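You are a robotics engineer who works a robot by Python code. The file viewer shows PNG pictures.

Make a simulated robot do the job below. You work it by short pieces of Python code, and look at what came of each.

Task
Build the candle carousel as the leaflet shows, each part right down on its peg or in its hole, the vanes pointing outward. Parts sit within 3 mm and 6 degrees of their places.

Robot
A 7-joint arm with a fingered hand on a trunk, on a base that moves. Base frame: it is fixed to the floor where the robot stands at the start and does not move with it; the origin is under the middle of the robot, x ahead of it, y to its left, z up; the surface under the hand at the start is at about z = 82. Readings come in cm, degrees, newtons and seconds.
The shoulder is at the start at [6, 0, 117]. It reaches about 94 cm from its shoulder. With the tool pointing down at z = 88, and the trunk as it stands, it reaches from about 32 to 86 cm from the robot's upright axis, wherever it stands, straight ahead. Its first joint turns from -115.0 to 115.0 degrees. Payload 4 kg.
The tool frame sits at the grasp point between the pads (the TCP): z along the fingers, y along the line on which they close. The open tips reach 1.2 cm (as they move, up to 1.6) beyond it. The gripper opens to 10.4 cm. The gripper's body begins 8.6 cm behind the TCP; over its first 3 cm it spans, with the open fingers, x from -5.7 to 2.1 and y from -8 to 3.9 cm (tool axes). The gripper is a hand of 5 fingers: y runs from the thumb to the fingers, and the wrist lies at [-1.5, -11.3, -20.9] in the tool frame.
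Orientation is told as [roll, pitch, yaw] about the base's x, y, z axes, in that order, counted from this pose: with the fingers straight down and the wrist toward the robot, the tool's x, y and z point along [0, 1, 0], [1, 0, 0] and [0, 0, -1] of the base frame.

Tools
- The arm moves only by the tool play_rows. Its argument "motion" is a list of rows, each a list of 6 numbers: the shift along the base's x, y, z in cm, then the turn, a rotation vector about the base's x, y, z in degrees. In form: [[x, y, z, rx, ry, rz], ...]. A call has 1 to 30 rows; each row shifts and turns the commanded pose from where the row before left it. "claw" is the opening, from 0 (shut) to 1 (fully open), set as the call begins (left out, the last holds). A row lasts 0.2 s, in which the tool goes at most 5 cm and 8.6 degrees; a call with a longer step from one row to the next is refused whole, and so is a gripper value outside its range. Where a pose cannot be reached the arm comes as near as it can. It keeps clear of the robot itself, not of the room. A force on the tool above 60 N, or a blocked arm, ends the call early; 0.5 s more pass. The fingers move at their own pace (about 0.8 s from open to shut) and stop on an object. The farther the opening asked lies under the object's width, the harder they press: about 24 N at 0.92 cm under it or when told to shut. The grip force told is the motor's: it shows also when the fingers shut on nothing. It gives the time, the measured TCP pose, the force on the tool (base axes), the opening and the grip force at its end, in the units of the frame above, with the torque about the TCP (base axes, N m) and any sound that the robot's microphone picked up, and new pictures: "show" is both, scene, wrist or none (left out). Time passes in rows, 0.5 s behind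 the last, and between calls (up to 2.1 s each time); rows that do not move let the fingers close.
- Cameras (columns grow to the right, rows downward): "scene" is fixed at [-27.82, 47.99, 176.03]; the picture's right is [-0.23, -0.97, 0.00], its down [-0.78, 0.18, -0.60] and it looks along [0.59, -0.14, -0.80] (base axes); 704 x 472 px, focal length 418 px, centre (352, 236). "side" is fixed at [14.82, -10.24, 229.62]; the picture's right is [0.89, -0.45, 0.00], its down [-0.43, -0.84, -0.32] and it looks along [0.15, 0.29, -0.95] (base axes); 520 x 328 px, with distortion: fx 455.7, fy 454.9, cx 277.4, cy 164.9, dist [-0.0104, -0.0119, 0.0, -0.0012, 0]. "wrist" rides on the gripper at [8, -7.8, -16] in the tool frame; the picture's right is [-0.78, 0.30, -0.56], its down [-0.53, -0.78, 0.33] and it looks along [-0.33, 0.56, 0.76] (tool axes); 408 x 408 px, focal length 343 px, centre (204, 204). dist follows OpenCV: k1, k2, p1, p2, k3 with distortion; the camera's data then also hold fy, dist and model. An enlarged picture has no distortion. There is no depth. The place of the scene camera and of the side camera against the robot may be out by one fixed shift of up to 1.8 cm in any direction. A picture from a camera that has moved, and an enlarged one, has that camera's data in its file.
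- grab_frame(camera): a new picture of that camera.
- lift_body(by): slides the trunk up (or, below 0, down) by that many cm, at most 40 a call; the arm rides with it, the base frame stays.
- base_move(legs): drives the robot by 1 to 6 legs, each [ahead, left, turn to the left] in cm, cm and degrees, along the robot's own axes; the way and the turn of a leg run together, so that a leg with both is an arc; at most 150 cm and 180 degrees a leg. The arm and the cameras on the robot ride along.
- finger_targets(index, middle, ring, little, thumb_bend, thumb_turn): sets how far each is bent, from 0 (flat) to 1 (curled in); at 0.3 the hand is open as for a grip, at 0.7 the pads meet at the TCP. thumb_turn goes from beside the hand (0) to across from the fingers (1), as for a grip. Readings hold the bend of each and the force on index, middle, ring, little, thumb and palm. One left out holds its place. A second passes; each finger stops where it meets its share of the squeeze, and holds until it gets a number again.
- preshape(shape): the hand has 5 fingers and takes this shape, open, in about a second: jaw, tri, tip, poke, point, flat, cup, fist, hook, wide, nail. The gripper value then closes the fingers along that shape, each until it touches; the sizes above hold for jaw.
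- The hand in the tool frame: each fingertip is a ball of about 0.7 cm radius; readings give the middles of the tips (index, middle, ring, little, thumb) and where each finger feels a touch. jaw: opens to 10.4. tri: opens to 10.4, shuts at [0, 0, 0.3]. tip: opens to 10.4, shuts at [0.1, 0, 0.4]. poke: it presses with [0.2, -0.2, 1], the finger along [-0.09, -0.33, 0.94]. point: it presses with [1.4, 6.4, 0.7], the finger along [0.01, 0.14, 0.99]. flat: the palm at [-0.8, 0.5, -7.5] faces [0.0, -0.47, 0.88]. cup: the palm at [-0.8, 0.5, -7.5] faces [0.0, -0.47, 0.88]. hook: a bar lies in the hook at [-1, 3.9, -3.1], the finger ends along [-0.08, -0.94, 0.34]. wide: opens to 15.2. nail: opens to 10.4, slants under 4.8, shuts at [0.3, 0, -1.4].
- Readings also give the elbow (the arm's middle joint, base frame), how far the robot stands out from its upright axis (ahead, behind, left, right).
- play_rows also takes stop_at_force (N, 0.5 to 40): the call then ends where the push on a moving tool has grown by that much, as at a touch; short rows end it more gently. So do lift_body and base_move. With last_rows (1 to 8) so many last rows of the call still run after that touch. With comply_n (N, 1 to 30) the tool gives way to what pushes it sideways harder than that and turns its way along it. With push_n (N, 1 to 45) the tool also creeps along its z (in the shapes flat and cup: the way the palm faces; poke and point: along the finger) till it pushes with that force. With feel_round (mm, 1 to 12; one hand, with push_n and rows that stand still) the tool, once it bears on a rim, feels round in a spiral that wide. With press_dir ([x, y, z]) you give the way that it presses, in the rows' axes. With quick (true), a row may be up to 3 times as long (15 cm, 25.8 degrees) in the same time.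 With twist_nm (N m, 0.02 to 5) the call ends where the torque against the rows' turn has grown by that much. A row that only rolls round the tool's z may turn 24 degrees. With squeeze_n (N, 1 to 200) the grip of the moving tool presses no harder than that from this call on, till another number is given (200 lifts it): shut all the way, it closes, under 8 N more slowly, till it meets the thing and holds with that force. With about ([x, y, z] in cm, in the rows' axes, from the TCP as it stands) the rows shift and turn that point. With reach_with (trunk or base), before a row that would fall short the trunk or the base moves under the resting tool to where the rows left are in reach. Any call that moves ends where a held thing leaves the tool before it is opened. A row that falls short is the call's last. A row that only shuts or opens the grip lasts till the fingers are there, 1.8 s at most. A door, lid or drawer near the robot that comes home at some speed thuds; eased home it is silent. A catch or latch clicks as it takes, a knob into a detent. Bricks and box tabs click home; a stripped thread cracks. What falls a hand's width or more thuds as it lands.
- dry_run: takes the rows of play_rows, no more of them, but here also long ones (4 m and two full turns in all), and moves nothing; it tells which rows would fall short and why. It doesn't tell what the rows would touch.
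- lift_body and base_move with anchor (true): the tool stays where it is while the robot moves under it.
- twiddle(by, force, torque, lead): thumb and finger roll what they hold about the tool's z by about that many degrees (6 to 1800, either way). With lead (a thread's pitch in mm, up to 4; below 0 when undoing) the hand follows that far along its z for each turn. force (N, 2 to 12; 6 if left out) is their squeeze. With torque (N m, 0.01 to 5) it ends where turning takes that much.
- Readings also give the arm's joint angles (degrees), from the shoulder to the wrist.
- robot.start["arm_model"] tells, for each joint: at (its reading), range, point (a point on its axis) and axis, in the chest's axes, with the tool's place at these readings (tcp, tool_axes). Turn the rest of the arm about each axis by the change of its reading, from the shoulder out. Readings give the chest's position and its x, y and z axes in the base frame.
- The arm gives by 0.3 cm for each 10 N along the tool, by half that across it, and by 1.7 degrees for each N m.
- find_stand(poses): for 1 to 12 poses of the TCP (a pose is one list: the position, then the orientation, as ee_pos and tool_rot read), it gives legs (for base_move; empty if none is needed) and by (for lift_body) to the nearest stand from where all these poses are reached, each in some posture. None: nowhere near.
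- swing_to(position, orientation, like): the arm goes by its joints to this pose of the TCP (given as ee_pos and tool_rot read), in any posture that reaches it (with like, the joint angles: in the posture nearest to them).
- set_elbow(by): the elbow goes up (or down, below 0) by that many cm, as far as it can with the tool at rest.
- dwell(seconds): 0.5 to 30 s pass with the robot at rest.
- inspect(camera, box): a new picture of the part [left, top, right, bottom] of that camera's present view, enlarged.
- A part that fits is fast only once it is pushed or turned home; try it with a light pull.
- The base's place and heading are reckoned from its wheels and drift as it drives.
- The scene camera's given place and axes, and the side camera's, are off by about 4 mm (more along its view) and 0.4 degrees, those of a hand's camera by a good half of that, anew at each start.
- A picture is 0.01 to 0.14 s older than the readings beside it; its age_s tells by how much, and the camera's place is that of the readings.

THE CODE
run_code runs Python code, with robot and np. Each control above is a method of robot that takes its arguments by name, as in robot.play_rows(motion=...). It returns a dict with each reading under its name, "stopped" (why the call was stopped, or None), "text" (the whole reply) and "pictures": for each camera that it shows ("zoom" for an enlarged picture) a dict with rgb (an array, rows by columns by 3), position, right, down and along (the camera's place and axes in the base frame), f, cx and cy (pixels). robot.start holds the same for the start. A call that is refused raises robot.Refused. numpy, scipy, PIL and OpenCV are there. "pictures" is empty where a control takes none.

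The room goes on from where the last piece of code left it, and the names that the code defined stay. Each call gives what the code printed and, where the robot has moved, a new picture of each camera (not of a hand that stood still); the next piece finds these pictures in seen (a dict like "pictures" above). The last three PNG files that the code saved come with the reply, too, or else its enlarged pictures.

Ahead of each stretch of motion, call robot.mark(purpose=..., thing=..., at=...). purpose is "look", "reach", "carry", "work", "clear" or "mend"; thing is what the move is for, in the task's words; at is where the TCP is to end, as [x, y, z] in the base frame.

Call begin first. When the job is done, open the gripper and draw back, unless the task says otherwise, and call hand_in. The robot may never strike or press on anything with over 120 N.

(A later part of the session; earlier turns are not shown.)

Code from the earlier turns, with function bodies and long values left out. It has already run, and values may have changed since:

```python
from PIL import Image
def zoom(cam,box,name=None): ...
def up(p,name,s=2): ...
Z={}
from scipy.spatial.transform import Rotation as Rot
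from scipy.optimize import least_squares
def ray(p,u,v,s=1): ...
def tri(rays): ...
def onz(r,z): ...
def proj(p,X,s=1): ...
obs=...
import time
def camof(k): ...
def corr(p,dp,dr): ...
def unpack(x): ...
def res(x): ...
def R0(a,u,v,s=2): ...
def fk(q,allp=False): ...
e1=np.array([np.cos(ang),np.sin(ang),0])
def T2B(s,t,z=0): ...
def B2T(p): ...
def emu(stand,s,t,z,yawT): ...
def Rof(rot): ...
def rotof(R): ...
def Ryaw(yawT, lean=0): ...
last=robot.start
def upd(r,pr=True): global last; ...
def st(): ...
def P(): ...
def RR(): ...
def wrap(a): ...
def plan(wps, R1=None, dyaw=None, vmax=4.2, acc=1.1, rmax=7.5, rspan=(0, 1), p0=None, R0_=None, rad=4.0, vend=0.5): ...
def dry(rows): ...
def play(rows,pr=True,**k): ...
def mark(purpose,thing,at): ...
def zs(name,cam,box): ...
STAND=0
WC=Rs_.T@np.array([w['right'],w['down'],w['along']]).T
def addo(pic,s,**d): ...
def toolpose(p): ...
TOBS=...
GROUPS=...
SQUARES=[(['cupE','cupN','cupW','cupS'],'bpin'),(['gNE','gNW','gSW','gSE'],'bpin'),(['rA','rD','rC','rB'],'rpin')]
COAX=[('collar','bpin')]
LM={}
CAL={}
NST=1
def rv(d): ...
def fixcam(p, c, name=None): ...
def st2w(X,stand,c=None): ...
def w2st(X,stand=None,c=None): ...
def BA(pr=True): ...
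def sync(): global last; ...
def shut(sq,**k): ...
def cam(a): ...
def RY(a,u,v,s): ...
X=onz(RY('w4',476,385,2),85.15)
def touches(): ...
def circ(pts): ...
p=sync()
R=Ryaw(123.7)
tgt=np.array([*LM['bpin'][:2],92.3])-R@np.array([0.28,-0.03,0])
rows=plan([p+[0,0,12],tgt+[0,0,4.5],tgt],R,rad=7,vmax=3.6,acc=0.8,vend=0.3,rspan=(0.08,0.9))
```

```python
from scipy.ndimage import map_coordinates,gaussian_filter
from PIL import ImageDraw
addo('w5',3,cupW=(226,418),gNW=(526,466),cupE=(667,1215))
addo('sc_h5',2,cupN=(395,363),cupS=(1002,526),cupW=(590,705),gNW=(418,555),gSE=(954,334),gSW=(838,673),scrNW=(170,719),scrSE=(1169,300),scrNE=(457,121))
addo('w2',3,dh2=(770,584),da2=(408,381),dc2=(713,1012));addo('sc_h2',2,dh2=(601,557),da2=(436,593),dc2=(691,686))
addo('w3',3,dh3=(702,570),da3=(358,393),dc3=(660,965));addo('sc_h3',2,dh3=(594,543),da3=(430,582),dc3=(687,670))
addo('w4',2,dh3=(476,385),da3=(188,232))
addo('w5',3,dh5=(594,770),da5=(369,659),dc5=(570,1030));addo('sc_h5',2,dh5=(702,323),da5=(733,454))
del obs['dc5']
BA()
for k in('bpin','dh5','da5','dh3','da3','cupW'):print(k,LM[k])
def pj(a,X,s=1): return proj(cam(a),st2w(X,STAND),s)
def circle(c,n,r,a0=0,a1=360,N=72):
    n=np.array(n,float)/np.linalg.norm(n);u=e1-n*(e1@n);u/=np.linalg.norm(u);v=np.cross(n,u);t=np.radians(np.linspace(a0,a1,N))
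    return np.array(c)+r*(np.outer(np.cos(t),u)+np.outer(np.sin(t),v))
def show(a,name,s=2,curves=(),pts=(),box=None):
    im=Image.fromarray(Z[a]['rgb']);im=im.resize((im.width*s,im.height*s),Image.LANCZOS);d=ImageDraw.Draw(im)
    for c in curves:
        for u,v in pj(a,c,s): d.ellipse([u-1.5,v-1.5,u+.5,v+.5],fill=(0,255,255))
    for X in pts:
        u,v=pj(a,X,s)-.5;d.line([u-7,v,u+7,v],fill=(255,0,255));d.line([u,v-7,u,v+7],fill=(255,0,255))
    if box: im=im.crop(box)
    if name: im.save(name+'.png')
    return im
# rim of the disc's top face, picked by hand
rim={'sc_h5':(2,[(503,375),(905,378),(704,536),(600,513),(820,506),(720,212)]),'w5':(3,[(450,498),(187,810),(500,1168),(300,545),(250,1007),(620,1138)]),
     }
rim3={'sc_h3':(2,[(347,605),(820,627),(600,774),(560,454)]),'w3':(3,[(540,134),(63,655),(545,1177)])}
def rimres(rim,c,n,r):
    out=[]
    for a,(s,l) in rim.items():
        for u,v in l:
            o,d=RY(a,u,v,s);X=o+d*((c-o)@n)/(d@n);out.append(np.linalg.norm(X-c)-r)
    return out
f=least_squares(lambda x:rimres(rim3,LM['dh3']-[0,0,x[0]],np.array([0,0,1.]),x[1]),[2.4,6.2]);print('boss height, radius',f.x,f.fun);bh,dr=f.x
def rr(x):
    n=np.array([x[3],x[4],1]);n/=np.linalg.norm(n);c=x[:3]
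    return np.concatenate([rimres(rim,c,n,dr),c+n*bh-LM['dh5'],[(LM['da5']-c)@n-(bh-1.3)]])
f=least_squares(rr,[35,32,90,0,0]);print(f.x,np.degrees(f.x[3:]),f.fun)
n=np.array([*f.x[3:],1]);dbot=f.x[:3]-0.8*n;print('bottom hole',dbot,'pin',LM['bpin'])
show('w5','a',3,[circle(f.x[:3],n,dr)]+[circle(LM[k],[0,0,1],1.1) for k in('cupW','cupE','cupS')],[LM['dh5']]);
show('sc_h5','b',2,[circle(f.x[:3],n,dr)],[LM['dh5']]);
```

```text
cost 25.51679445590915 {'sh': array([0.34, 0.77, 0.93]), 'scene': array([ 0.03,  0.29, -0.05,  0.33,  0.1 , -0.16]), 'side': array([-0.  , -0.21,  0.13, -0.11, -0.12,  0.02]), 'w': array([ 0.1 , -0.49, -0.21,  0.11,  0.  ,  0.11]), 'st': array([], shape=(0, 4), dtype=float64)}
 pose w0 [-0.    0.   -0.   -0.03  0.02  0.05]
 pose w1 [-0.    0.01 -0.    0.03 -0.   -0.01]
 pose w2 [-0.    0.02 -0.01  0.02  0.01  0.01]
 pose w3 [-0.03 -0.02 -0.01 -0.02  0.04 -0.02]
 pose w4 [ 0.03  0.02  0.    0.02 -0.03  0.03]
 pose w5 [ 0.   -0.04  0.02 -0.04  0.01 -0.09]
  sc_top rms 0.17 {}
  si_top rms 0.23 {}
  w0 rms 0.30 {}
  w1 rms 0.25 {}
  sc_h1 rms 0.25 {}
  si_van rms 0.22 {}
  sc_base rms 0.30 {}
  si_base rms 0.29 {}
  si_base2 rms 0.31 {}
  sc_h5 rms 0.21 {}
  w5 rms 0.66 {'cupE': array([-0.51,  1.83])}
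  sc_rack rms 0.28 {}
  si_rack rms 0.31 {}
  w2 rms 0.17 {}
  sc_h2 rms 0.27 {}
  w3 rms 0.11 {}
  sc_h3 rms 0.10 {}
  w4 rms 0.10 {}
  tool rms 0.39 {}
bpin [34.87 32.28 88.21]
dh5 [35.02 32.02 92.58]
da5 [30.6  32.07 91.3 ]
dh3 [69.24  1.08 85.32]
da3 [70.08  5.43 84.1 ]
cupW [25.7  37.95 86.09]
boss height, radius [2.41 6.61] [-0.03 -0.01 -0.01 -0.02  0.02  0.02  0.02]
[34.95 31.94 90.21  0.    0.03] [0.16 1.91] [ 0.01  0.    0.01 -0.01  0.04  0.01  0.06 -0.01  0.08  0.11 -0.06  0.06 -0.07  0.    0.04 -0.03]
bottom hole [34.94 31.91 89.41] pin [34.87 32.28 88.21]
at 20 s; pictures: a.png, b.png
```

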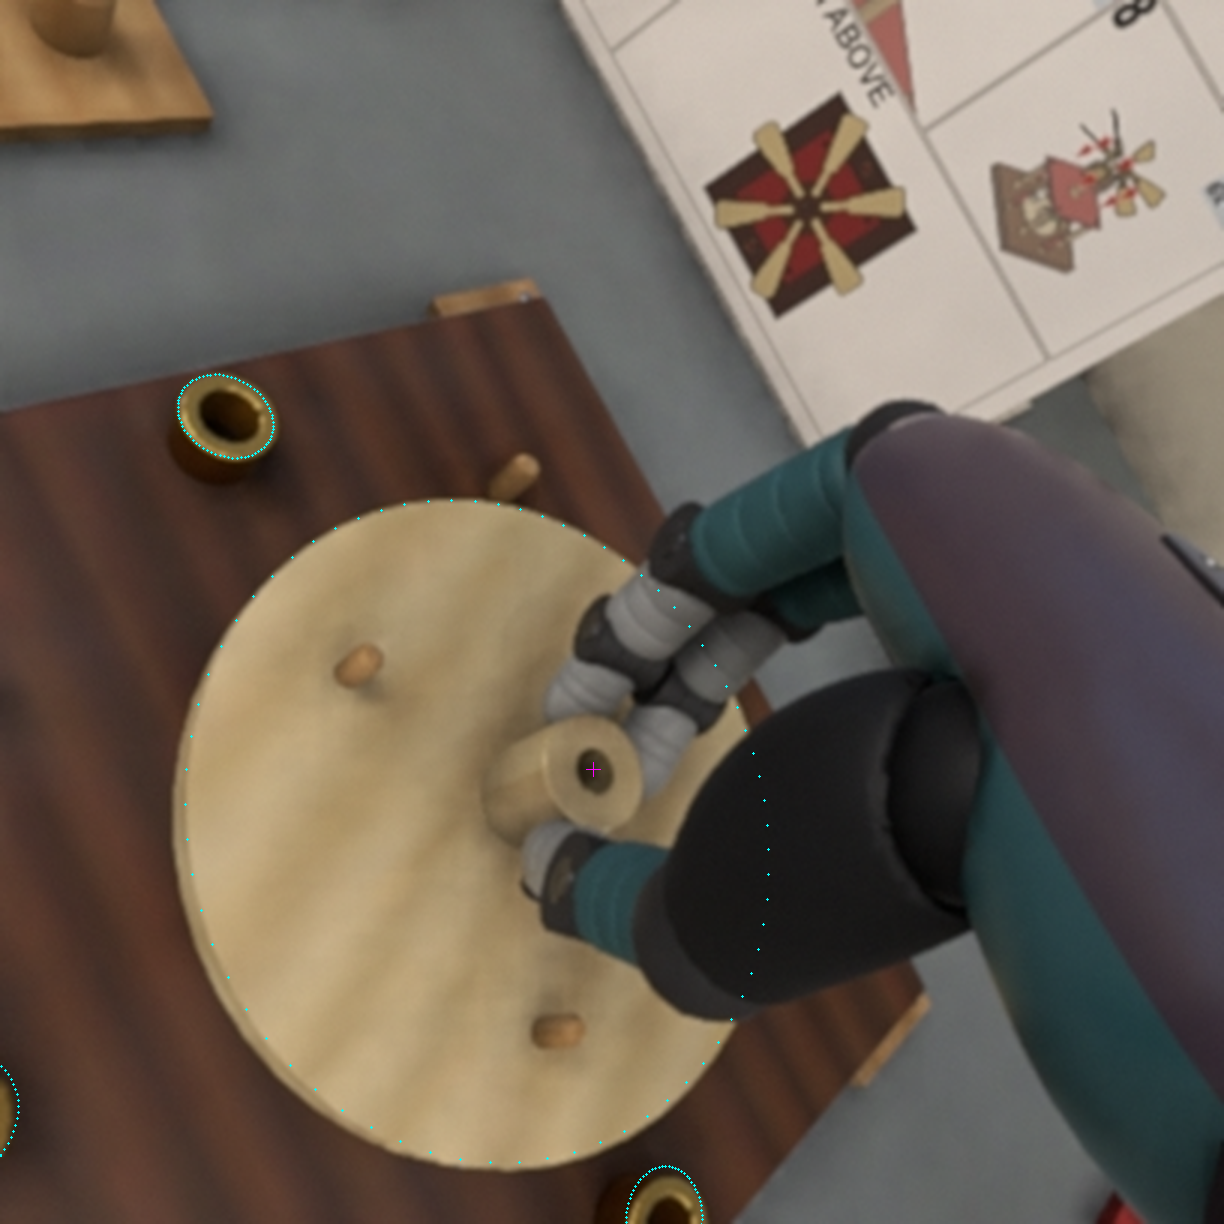

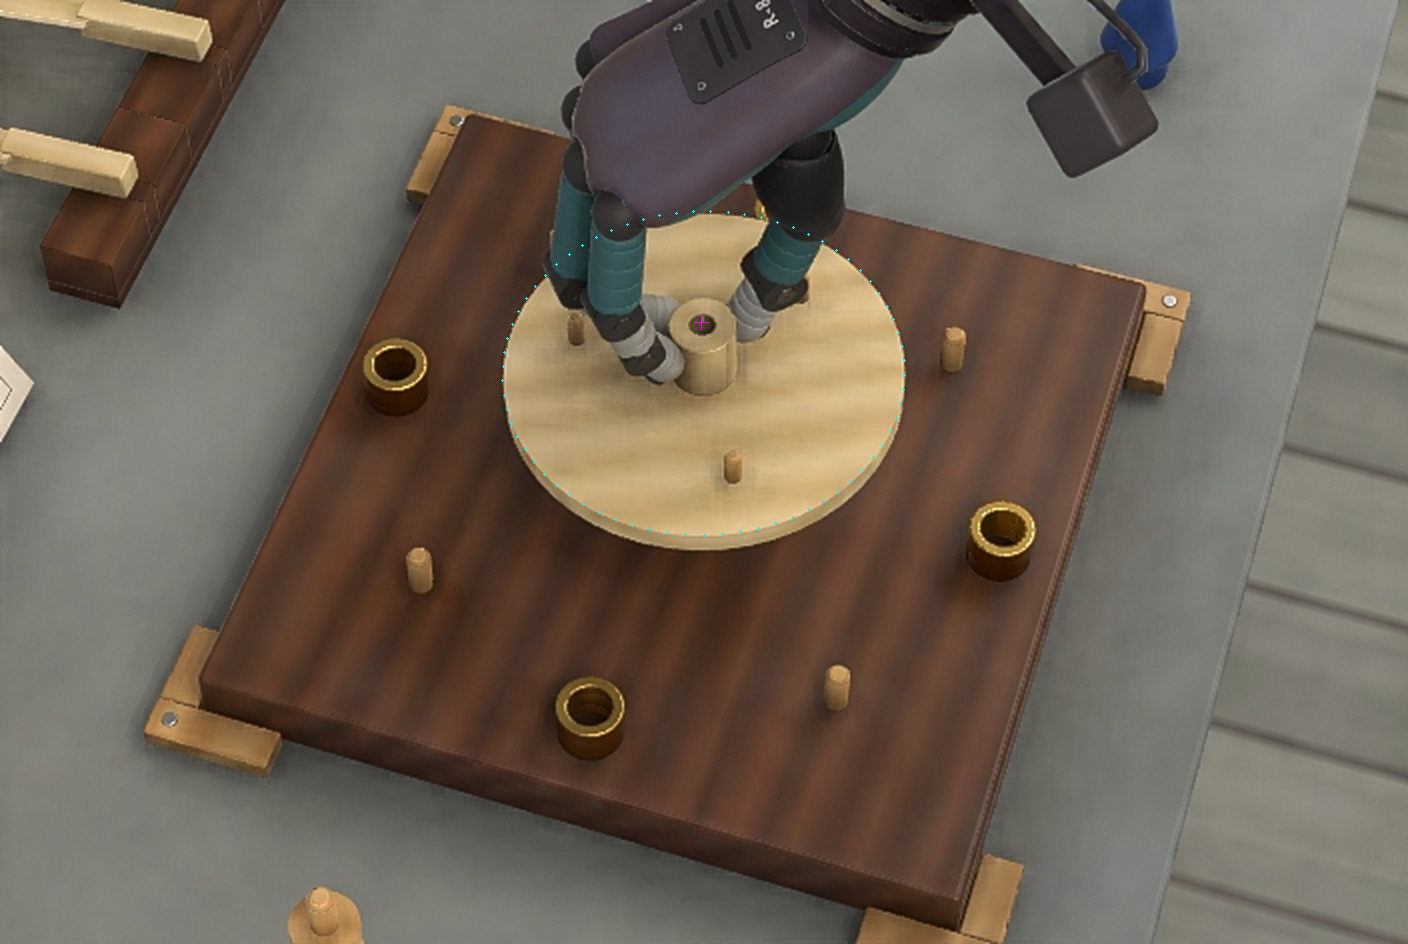

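```python
def sub(name,src,box,s=2):
    p=zs(name,'wrist',box);p['pose_id']=src;return p
ims=[]
for nm,box in [('w5a',[30,95,120,185]),('w5b',[130,70,220,160]),('w5c',[170,318,260,408]),('w5d',[0,318,90,408]),('w5e',[255,290,345,380])]:
    sub(nm,'w5',box);ims.append(Image.fromarray(Z[nm]['rgb']))
def montage(ims,name,nc=3):
    w=max(i.width for i in ims);h=max(i.height for i in ims);nr=(len(ims)+nc-1)//nc
    M=Image.new('RGB',(w*nc,h*nr))
    for i,im in enumerate(ims): M.paste(im,((i%nc)*w,(i//nc)*h))
    M.save(name+'.png')
montage(ims,'a')
up(zs('si_h5','side',[235,140,315,205]),'b',2)
```

```text
at 20 s; pictures: a.png, b.png
```

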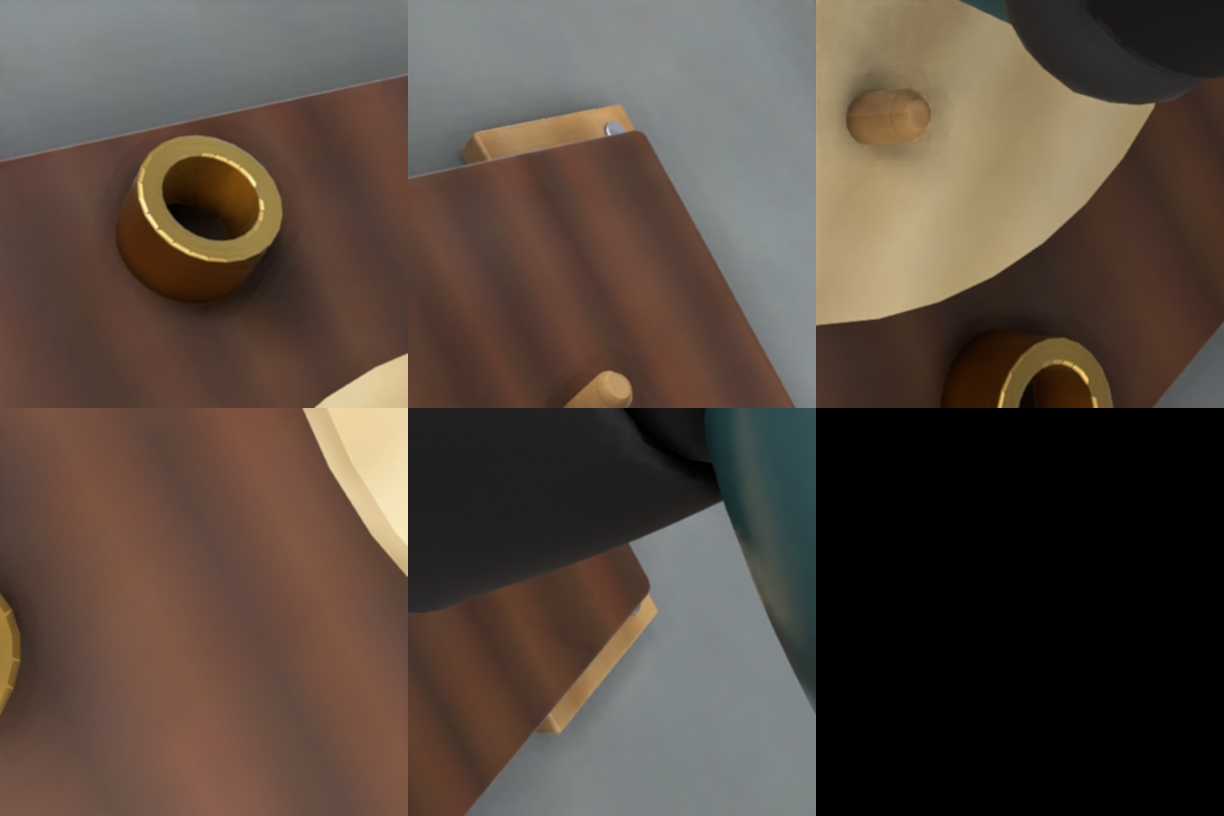

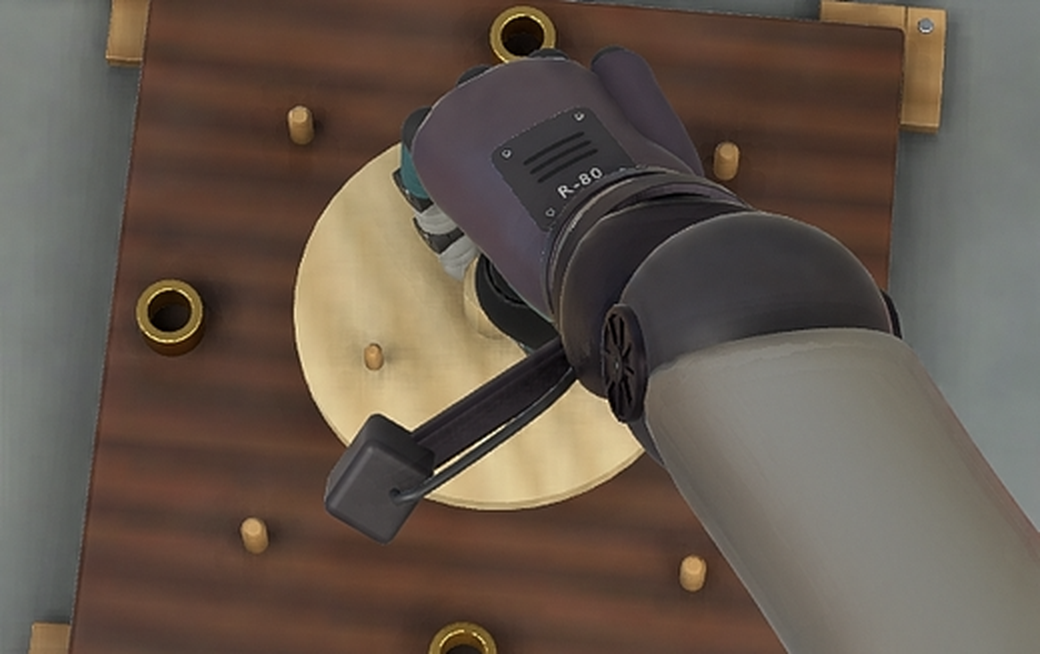

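```python
obs['cupE']=[o for o in obs['cupE'] if o[0]!='w5']
addo('w5a',1,cupW=(210,198));addo('w5b',1,gNW=(209,386),scrNW=(207,131));addo('w5c',1,dc5=(100,115));addo('sc_h5',2,dc5=(803,281))
addo('si_h5',2,cupW=(169,311),gNW=(300,113),gSW=(252,525),gSE=(693,564),gNE=(727,149),da5=(373,349),scrNE=(926,26))
cr=[np.linalg.norm(onz(RY('w5a',u,v,1),LM['cupW'][2])-onz(RY('w5a',210,198,1),LM['cupW'][2])) for u,v in[(138,190),(190,136),(283,210),(222,262)]];print(cr)
RIM=[('w5c','cupE',1.15,u,v,1) for u,v in[(242,338),(184,406),(296,404)]]+[('w5d','cupS',1.15,u,v,1) for u,v in[(20,247),(0,172),(0,304)]]
del obs['dc5']
def BA(pr=True):
    keys=list(obs);pid=lambda a:Z[a].get('pose_id',a)
    byp={}
    for k in keys:
        for a,u,v,s in obs[k]: byp.setdefault(a,[]).append((k,u/s,v/s))
    allp=set(byp)|{t[0] for t in TOBS}|{t[0] for t in RIM}
    wp=sorted({pid(a) for a in allp if Z[a]['cam']=='wrist'})
    n0=21+4*(NST-1);n1=n0+6*len(wp)
    def un(x):
        return dict(sh=x[0:3],scene=x[3:9],side=x[9:15],w=x[15:21],st=x[21:n0].reshape(-1,4),pn=dict(zip(wp,x[n0:n1].reshape(-1,6)))),dict(zip(keys,x[n1:].reshape(-1,3)))
    CA={k:np.array([robot.start['pictures'][k][a] for a in('right','down','along')]) for k in('scene','side')}
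    UV={a:np.array([[u,v] for _,u,v in l]) for a,l in byp.items()}
    def res(x,det=False):
        c,d=un(x);r=[c['sh']/1.0,WC.T@c['w'][:3]/[.25,.25,.45],c['w'][3:]/.25,(c['st']/[2,2,.1,2]).ravel()]
        for k in CA: r+=[CA[k]@c[k][:3]/[.4,.4,.8],c[k][3:]/.4]
        r+=[n/[.05,.05,.05,.1,.1,.1] for n in c['pn'].values()]
        cams={a:fixcam(Z[a],c,pid(a)) for a in allp};D={}
        for a,l in byp.items():
            e=proj(cams[a],np.array([d[k] for k,_,_ in l]))-UV[a];r.append(e.ravel()/max(0.6,cams[a]['f']/1200 if Z[a]['cam']=='wrist' else 0));D[a]=dict(zip([k for k,_,_ in l],e))
        for a,b,tp,u,v,s in TOBS:
            pp,Rt=toolpose(Z[b]);n=c['pn'].get(pid(b),np.zeros(6));cp=Z[b]['position']
            X=st2w(rv(n[3:])@(pp+Rt@np.array(tp)-cp)+cp+n[:3],Z[b]['stand'],c)
            e=proj(cams[a],X)-np.array([u,v])/s;sg=0.08*cams[a]['f']/np.linalg.norm(X-cams[a]['position']);r.append(e/sg);D.setdefault('tool',{})[a+str(tp)]=e/sg
        for a,k,rad,u,v,s in RIM:
            e=np.array([np.linalg.norm(onz(ray(cams[a],u,v,s),d[k][2])-d[k])-rad])/0.03;r.append(e);D.setdefault('rim',{})[a+str(u)+str(v)]=e
        for g in GROUPS:
            zz=np.array([d[k][2] for k in g]);r.append((zz-zz.mean())/0.02)
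        for g,cn in SQUARES:
            v=[complex(*(d[k]-d[cn])[:2])*(-1j)**i for i,k in enumerate(g)];v=np.array(v)-np.mean(v);r+=[v.real/0.02,v.imag/0.02]
        for a,b in COAX: r.append((d[a]-d[b])[:2]/0.02)
        return D if det else np.concatenate(r)
    x0=np.zeros(n1)
    x0[:21]=np.concatenate([CAL[k] for k in('sh','scene','side','w')]);x0[21:21+CAL['st'].size]=CAL['st'].ravel()
    cc=un(np.concatenate([x0,np.zeros(3)]))[0]
    x0=np.concatenate([x0]+[LM[k] if k in LM else tri([ray(fixcam(Z[a],cc,pid(a)),u,v,s) for a,u,v,s in obs[k]])[0] for k in keys])
    sol=least_squares(res,x0,loss='soft_l1',f_scale=2.0,ftol=1e-5,xtol=1e-6);c,d=un(sol.x);CAL.update(c);LM.update(d)
    if pr:
        print('cost',sol.cost,{k:c[k] for k in('sh','scene','side','w','st')})
        print(' poses',{k:n for k,n in c['pn'].items() if np.abs(n/[.05,.05,.05,.1,.1,.1]).max()>1})
        D=res(sol.x,True)
        for a in D:
            bad={k:e for k,e in D[a].items() if np.abs(e).max()>1.3}
            if bad: print(' ',a,bad)
t0=time.time();BA();print(time.time()-t0)
for k in('bpin','dh5','da5','dh3','da3','cupW','collar'):print(k,LM[k])
rim['si_h5']=(2,[(295,305),(515,502),(330,205),(350,440)])
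f=least_squares(lambda x:rimres(rim3,LM['dh3']-[0,0,x[0]],np.array([0,0,1.]),x[1]),[2.4,6.2]);print('boss height, radius',f.x,f.fun);bh,dr=f.x
f=least_squares(rr,[35,32,90,0,0]);print(f.x,np.degrees(f.x[3:]),f.fun)
n=np.array([*f.x[3:],1]);dbot=f.x[:3]-0.8*n;print('bottom hole',dbot,'pin',LM['bpin'],'in tool',RR().T@(LM['dh5']-P()))
```

```text
[np.float64(1.0773817257743594), np.float64(1.0956959175721066), np.float64(1.1467638679652303), np.float64(1.1110920377966724)]
cost 38.659813593790844 {'sh': array([0.48, 0.43, 0.86]), 'scene': array([ 0.01,  0.34,  0.28,  0.45,  0.19, -0.13]), 'side': array([-0.08, -0.29,  0.22,  0.03, -0.1 ,  0.04]), 'w': array([ 0.01, -0.43, -0.17,  0.15,  0.07, -0.03]), 'st': array([], shape=(0, 4), dtype=float64)}
 poses {}
  rim {'w5c184406': array([-3.35]), 'w5d0172': array([2.07])}
3.2105374336242676
bpin [34.87 32.22 88.33]
dh5 [34.9  31.96 92.83]
da5 [30.55 32.02 91.52]
dh3 [69.28  1.03 85.3 ]
da3 [70.09  5.38 84.11]
cupW [25.7  37.9  86.23]
collar [34.87 32.22 85.04]
boss height, radius [2.41 6.6 ] [-0.03  0.   -0.01 -0.02  0.02  0.02  0.02]
[34.92 31.91 90.39  0.    0.03] [0.11 1.66] [-0.03  0.04  0.01 -0.02  0.05  0.01  0.02 -0.06 -0.05  0.09 -0.14 -0.09 -0.06  0.07 -0.12 -0.06  0.03  0.02 -0.02  0.  ]
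bottom hole [34.92 31.89 89.59] pin [34.87 32.22 88.33] in tool [ 0.48 -0.16 -0.63]
at 20 s; pictures: none, as the robot has not moved
```

```python
RIM=[(a,k,1.11,u,v,s) for a,k,_,u,v,s in RIM]
BA()
for k in('bpin','dh5','da5','dh3','da3','cupW','collar'):print(k,LM[k])
f=least_squares(rr,[35,32,90,0,0]);print(f.x,np.degrees(f.x[3:]),f.fun)
n=np.array([*f.x[3:],1]);dbot=f.x[:3]-0.8*n;print('bottom hole',dbot,'pin',LM['bpin'],'in tool',RR().T@(LM['dh5']-P()))
rim_={k:rim[k] for k in('sc_h5','si_h5')}
def rr2(x):
    n=np.array([x[3],x[4],1]);n/=np.linalg.norm(n);c=x[:3]
    return np.concatenate([rimres(rim_,c,n,dr),(pj('sc_h5',c+n*bh,2)-[702,323])/30])
f2=least_squares(rr2,[35,32,90,0,0]);print('fixed cams only',f2.x,np.degrees(f2.x[3:]),f2.fun)
```

```text
cost 35.58449760391177 {'sh': array([0.45, 0.43, 0.82]), 'scene': array([ 0.02,  0.34,  0.27,  0.45,  0.17, -0.13]), 'side': array([-0.09, -0.29,  0.21,  0.04, -0.11,  0.04]), 'w': array([ 0.03, -0.45, -0.2 ,  0.16,  0.09, -0.  ]), 'st': array([], shape=(0, 4), dtype=float64)}
 poses {}
  rim {'w5c184406': array([-1.67]), 'w5d0172': array([2.28])}
bpin [34.86 32.23 88.33]
dh5 [34.91 31.96 92.81]
da5 [30.55 32.03 91.51]
dh3 [69.26  1.05 85.32]
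da3 [70.08  5.4  84.13]
cupW [25.69 37.9  86.23]
collar [34.87 32.23 85.05]
[34.91 31.91 90.39  0.    0.03] [0.14 1.68] [-0.02  0.03  0.01 -0.02  0.05  0.01  0.03 -0.04 -0.03  0.1  -0.12 -0.07 -0.06  0.06 -0.11 -0.06  0.02  0.02 -0.01  0.  ]
bottom hole [34.91 31.89 89.59] pin [34.86 32.23 88.33] in tool [ 0.47 -0.15 -0.61]
fixed cams only [34.98 31.87 90.29 -0.    0.03] [-0.13  1.53] [ 0.01  0.02  0.01 -0.    0.03 -0.    0.03  0.01 -0.02 -0.03  0.02  0.03]
at 20 s; pictures: none, as the robot has not moved
```

```python
def ins_rows(pt,n,goal,zs_,dyaw=0):
    # pt: held point, n: the part's axis; goal: where pt must be above the hole; zs_: further downward steps
    n=np.array(n,float)/np.linalg.norm(n);w=np.cross(n,[0,0,1.]);w=w/max(np.linalg.norm(w),1e-9)*np.arcsin(np.linalg.norm(w))
    Q=Rot.from_euler('z',dyaw,degrees=True)*Rot.from_rotvec(w);p=P();p1=np.array(goal)+Q.apply(p-np.array(pt));d=p1-p;w=np.degrees(Q.as_rotvec())
    N=max(2,int(np.ceil(max(np.linalg.norm(d)/0.45,np.linalg.norm(w)/2))))
    a=np.diff(np.sin(np.linspace(0,np.pi/2,N+1)));b=np.full(N,1/N)
    rows=[[d[0]*a[i],d[1]*a[i],d[2]*b[i],*(w*a[i])] for i in range(N)]+[[0,0,-z,0,0,0] for z in zs_]
    return [[float(v) for v in r] for r in rows],p1-[0,0,sum(zs_)]
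rows,end=ins_rows([34.96,31.86,89.52],[0,0.028,1],[34.86,32.23,88.7],[.2,.2,.2,.25,.35,.45,.5,.5,.45,.3,.2,.15])
print(end)
mark('carry','turntable disc',end)
play(rows,stop_at_force=5)
print(sync(),np.array(last['tool_rot']))
up(zs('sc_h6','scene',[320,205,410,280]),'b',2)
```

```text
[35.27 32.42 87.63]
t 23.5 pos [35.13 32.39 88.01] T [12.87 46.02 88.01] rot [-0.3, -1.2, 91.9] F [0.6, -2.0, 0.7] M [0.0, 0.0, 0.0] gap 1.35 grip 14.0 ff [6.9, 5.2, 0.1, 0.0, 12.1, 0.0] stop stopped in row 14: the force on the tool changed by as much as was asked; the commanded pose now lies on the row's line, as far along as the tool got
   > touch: [[0.8, 0.95, 0.36], [-0.5, 0.45, 0.43], -, -, [0.26, -1.13, 0.32]]
   > joints allow a turn about the tool's z of: [80.0, -180.0]
   > stopped in row 14: the force on the tool changed by as much as was asked; the commanded pose now lies on the row's line, as far along as the tool got
[35.22 32.34 87.9 ] [-0.29 -1.3  92.12]
at 23 s; pictures: scene, wrist, side, b.png
```

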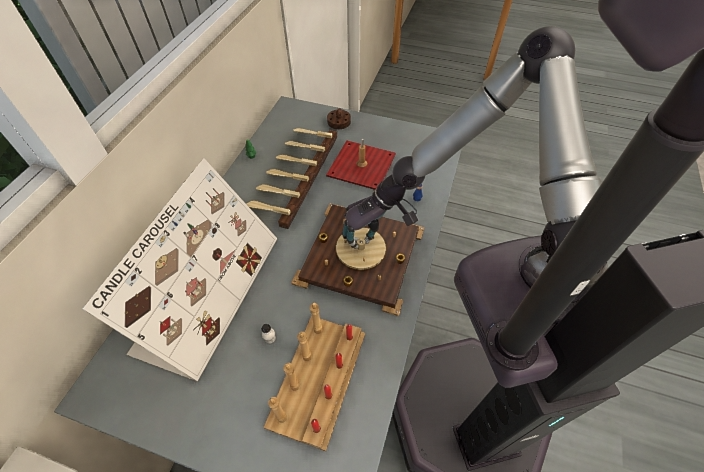

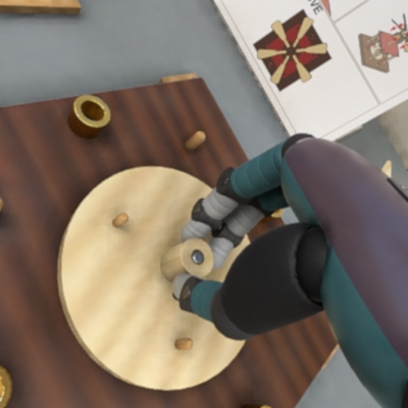

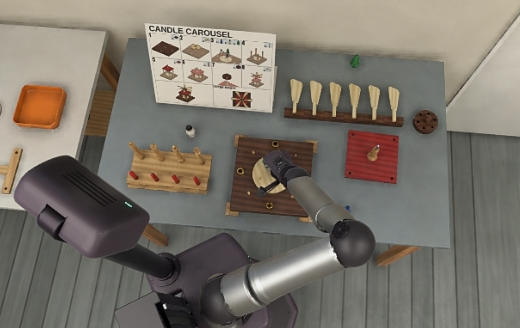

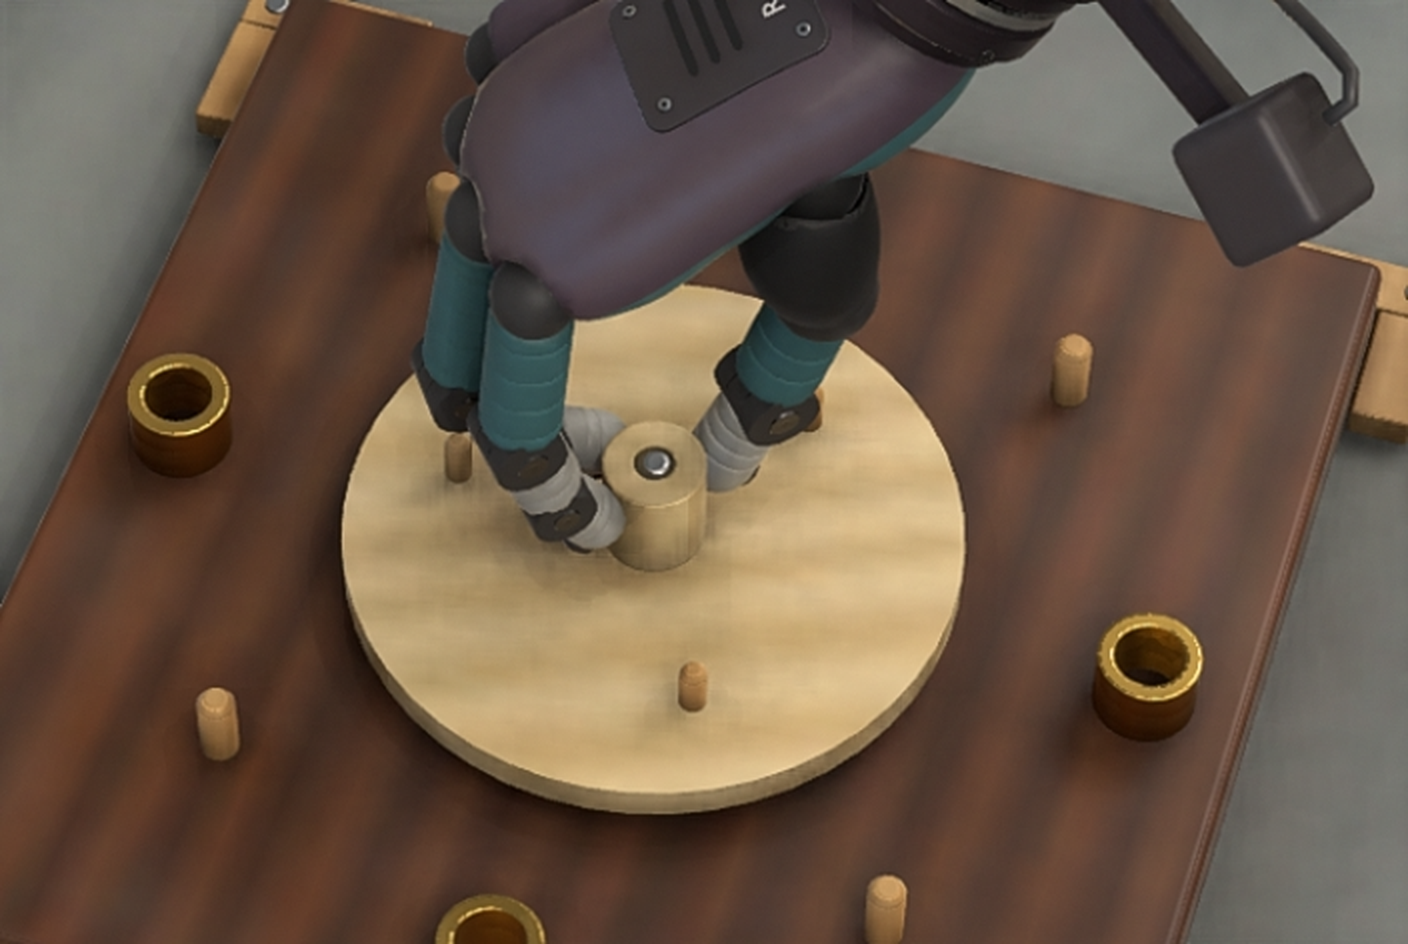

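```python
zs('w6','wrist',[0,0,408,408])
ims=[]
for nm,box in [('w6a',[50,75,130,155]),('w6b',[155,65,235,155]),('w6c',[157,217,237,297])]:
    sub(nm,'w6',box);ims.append(Image.fromarray(Z[nm]['rgb']))
montage(ims,'a')
zs('sc_snow','scene',[230,305,310,359]);zs('sc_tree','scene',[212,122,292,176]);zs('si_snow','side',[160,112,220,150]);zs('si_tree','side',[325,42,385,80])
def crop(a,box,s): 
    im=Image.fromarray(Z[a]['rgb']).crop(box);return im.resize((im.width*s,im.height*s),Image.LANCZOS)
montage([crop('sc_top',[411,325,551,465],4),crop('sc_snow',[200,100,480,380],2),crop('sc_tree',[200,100,480,380],2),crop('si_top',[95,195,188,288],6),crop('si_snow',[120,20,400,300],2),crop('si_tree',[120,20,400,300],2)],'b')
```

```text
at 23 s; pictures: a.png, b.png
```

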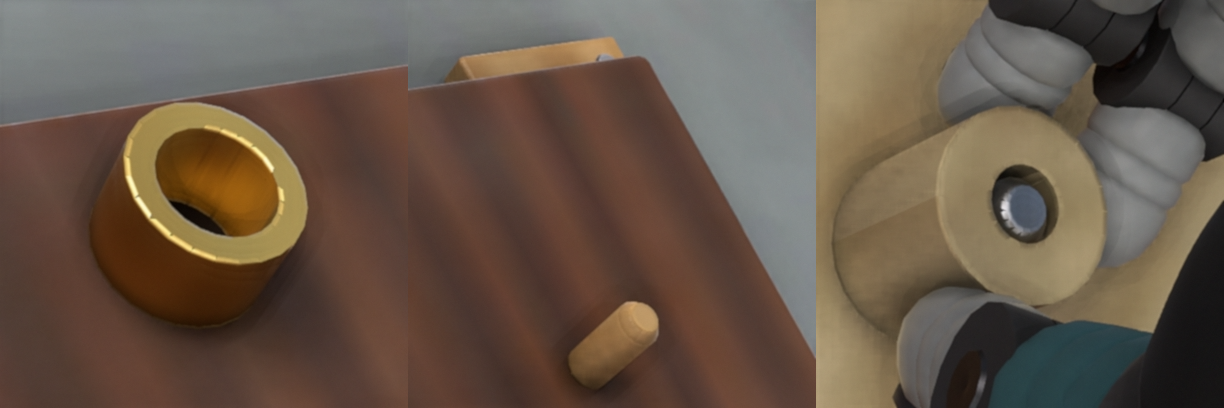

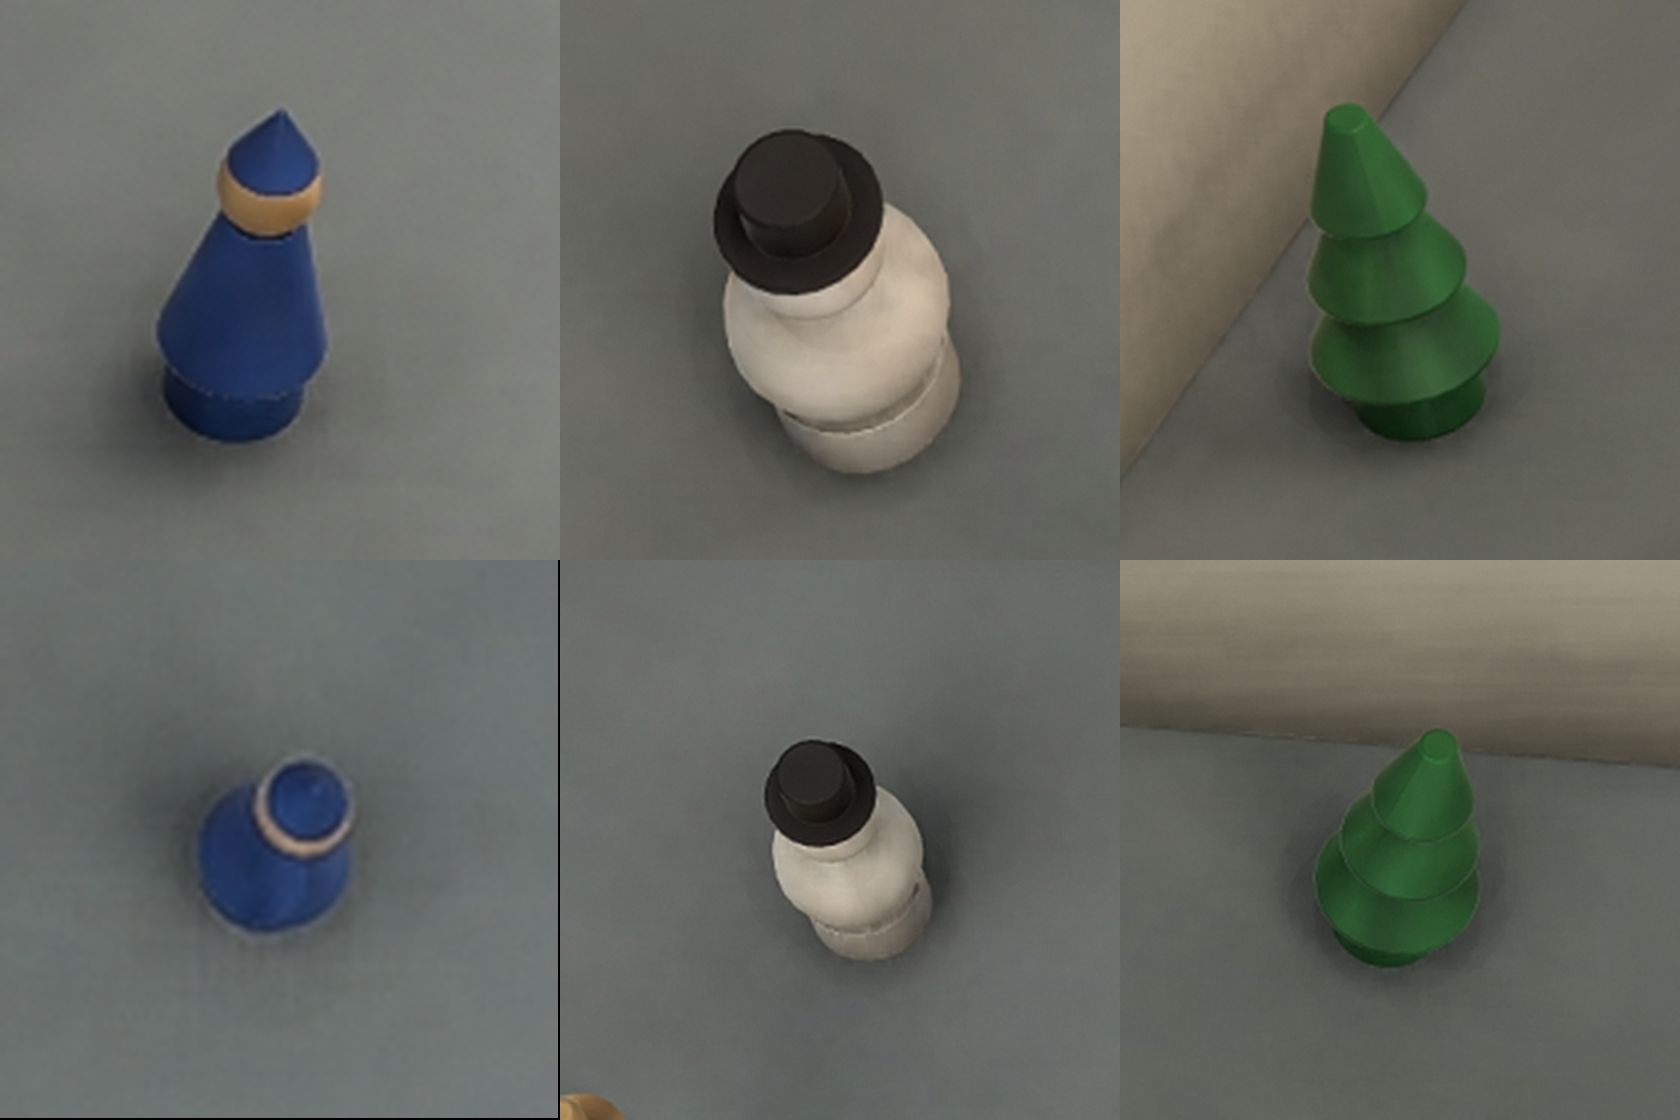

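```python
addo('w6a',1,cupW=(217,182));addo('w6b',1,gNW=(235,319));addo('w6c',1,bpin=(210,209))
def cp(x0,y0,s,u,v): return (x0+u/s,y0+v/s)
addo('sc_top',1,bluetip=cp(411,325,4,281,110));addo('si_top',1,bluetip=cp(95,195,6,315,233))
addo('sc_snow',1,snowtop=cp(200,100,2,227,179));addo('si_snow',1,snowtop=cp(120,20,2,251,213))
addo('sc_tree',1,treetop=cp(200,100,2,226,119));addo('si_tree',1,treetop=cp(120,20,2,317,185))
BA()
def zr(a,ax,uv,hw):
    o,d=RY(a,*uv,1);X,e=tri([(o,d),(np.array(ax),np.array([0,0,1.]))]);return np.round([X[2],hw*((X-o)@Z[a]['along'])/Z[a]['f'],2*e[0]],2)
for k in('bluetip','snowtop','treetop','bpin','collar'):print(k,LM[k],B2T(LM[k]))
for u,v,h in[(273,162,45),(270,184,52),(243,335,85),(233,388,70)]:print('blue',zr('sc_top',LM['bluetip'],cp(411,325,4,u,v),h/4))
for u,v,h in[(227,179,52),(239,213,85),(277,310,112),(308,385,93)]:print('snow',zr('sc_snow',LM['snowtop'],cp(200,100,2,u,v),h/2))
for u,v,h in[(226,119,21),(249,197,58),(267,268,78),(285,338,95),(299,394,65)]:print('tree',zr('sc_tree',LM['treetop'],cp(200,100,2,u,v),h/2))
```

```text
cost 38.89136174985496 {'sh': array([0.51, 0.43, 0.83]), 'scene': array([-0.02,  0.24,  0.25,  0.47,  0.17, -0.1 ]), 'side': array([-0.03, -0.19,  0.19, -0.01, -0.08,  0.07]), 'w': array([ 0.02, -0.43, -0.17,  0.15,  0.07,  0.01]), 'st': array([], shape=(0, 4), dtype=float64)}
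 poses {}
  rim {'w5c184406': array([-1.56]), 'w5d0172': array([2.58])}
bluetip [51.05 10.48 89.09] [37.93 35.74 89.09]
snowtop [16.52 59.15 88.81] [-17.02  59.01  88.81]
treetop [81.68 57.79 88.95] [39.13 92.09 88.95]
bpin [34.87 32.19 88.41] [12.75 45.71 88.41]
collar [34.87 32.19 85.06] [12.75 45.71 85.06]
blue [87.85  0.77  0.01]
blue [87.31  0.89  0.01]
blue [83.49  1.49  0.  ]
blue [82.1   1.24  0.01]
snow [88.82  0.67  0.  ]
snow [87.79  1.11  0.02]
snow [84.7   1.5   0.04]
snow [82.19  1.27  0.04]
tree [88.95  0.38  0.  ]
tree [87.1   1.07  0.04]
tree [85.39  1.45  0.03]
tree [83.68  1.79  0.02]
tree [82.28  1.23  0.  ]
at 23 s; pictures: none, as the robot has not moved
```

```python
TZ=82.15
def release(thing,claw,up_=6,d=None,**k):
    p=sync();end=p+([0,0,up_] if d is None else np.array(d));mark('clear',thing,end)
    play([[0]*6]+plan([end],vmax=2.5,acc=0.7,vend=1.2),claw=claw,**k)
release('turntable disc',0.42,5)
p=sync();R=Ryaw(85);g=np.array([*LM['bluetip'][:2],TZ+3.9+0.36])-R@np.array([0.15,0.05,0]);tgt=g+[0,0,4.6]
rows=plan([p+[0,0,3.5],tgt+[0,0,5],tgt],R,rad=6,vmax=3.6,acc=0.9,vend=0.3,rspan=(0.05,0.9));dry(rows)
mark('reach','blue figure',g)
play(rows);print(tgt,sync(),np.array(last['tool_rot']),last['joint angles'])
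up(zs('w7','wrist',[90,180,270,360]),'a',2)
up(zs('sc_d7','scene',[325,218,405,272]),'b',2)
up(zs('si_d7','side',[243,155,303,195]),'c',2)
```

```text
t 25.9 pos [35.25 32.33 92.98] T [13.   46.03 92.98] rot [-0.3, -1.3, 91.9] F [0.5, 0.3, -0.2] M [0.0, 0.03, 0.0] gap 4.35 grip 0.0 ff [0.0, 0.1, 0.0, 0.0, 0.1, 0.0] stop None
   > joints allow a turn about the tool's z of: [80.0, -180.0]
dry 13 every row is in reach
fingertips at the last pose, as now bent (base frame): [[52.0, 13.0, 90.6], [53.4, 11.9, 90.6], [52.5, 8.1, 96.6], [53.4, 7.3, 97.2], [49.2, 7.7, 90.7]]
t 29.2 pos [50.85 10.2  91.09] T [37.9  35.4  91.09] rot [0.4, -0.2, 53.3] F [0.0, 0.0, 1.2] M [0.01, 0.02, -0.01] gap 4.35 grip 0.0 ff [0.0, 0.1, 0.0, 0.0, 0.0, 0.0] stop None
   > joints allow a turn about the tool's z of: [250.0, -180.0]
[51.14 10.35 91.01] [51.04 10.18 90.94] [ 0.4  -0.22 53.42] [39.8, 56.3, 50.4, 111.2, -41.3, 9.5, -25.7]
at 29 s; pictures: scene, wrist, side, a.png, b.png, c.png
```

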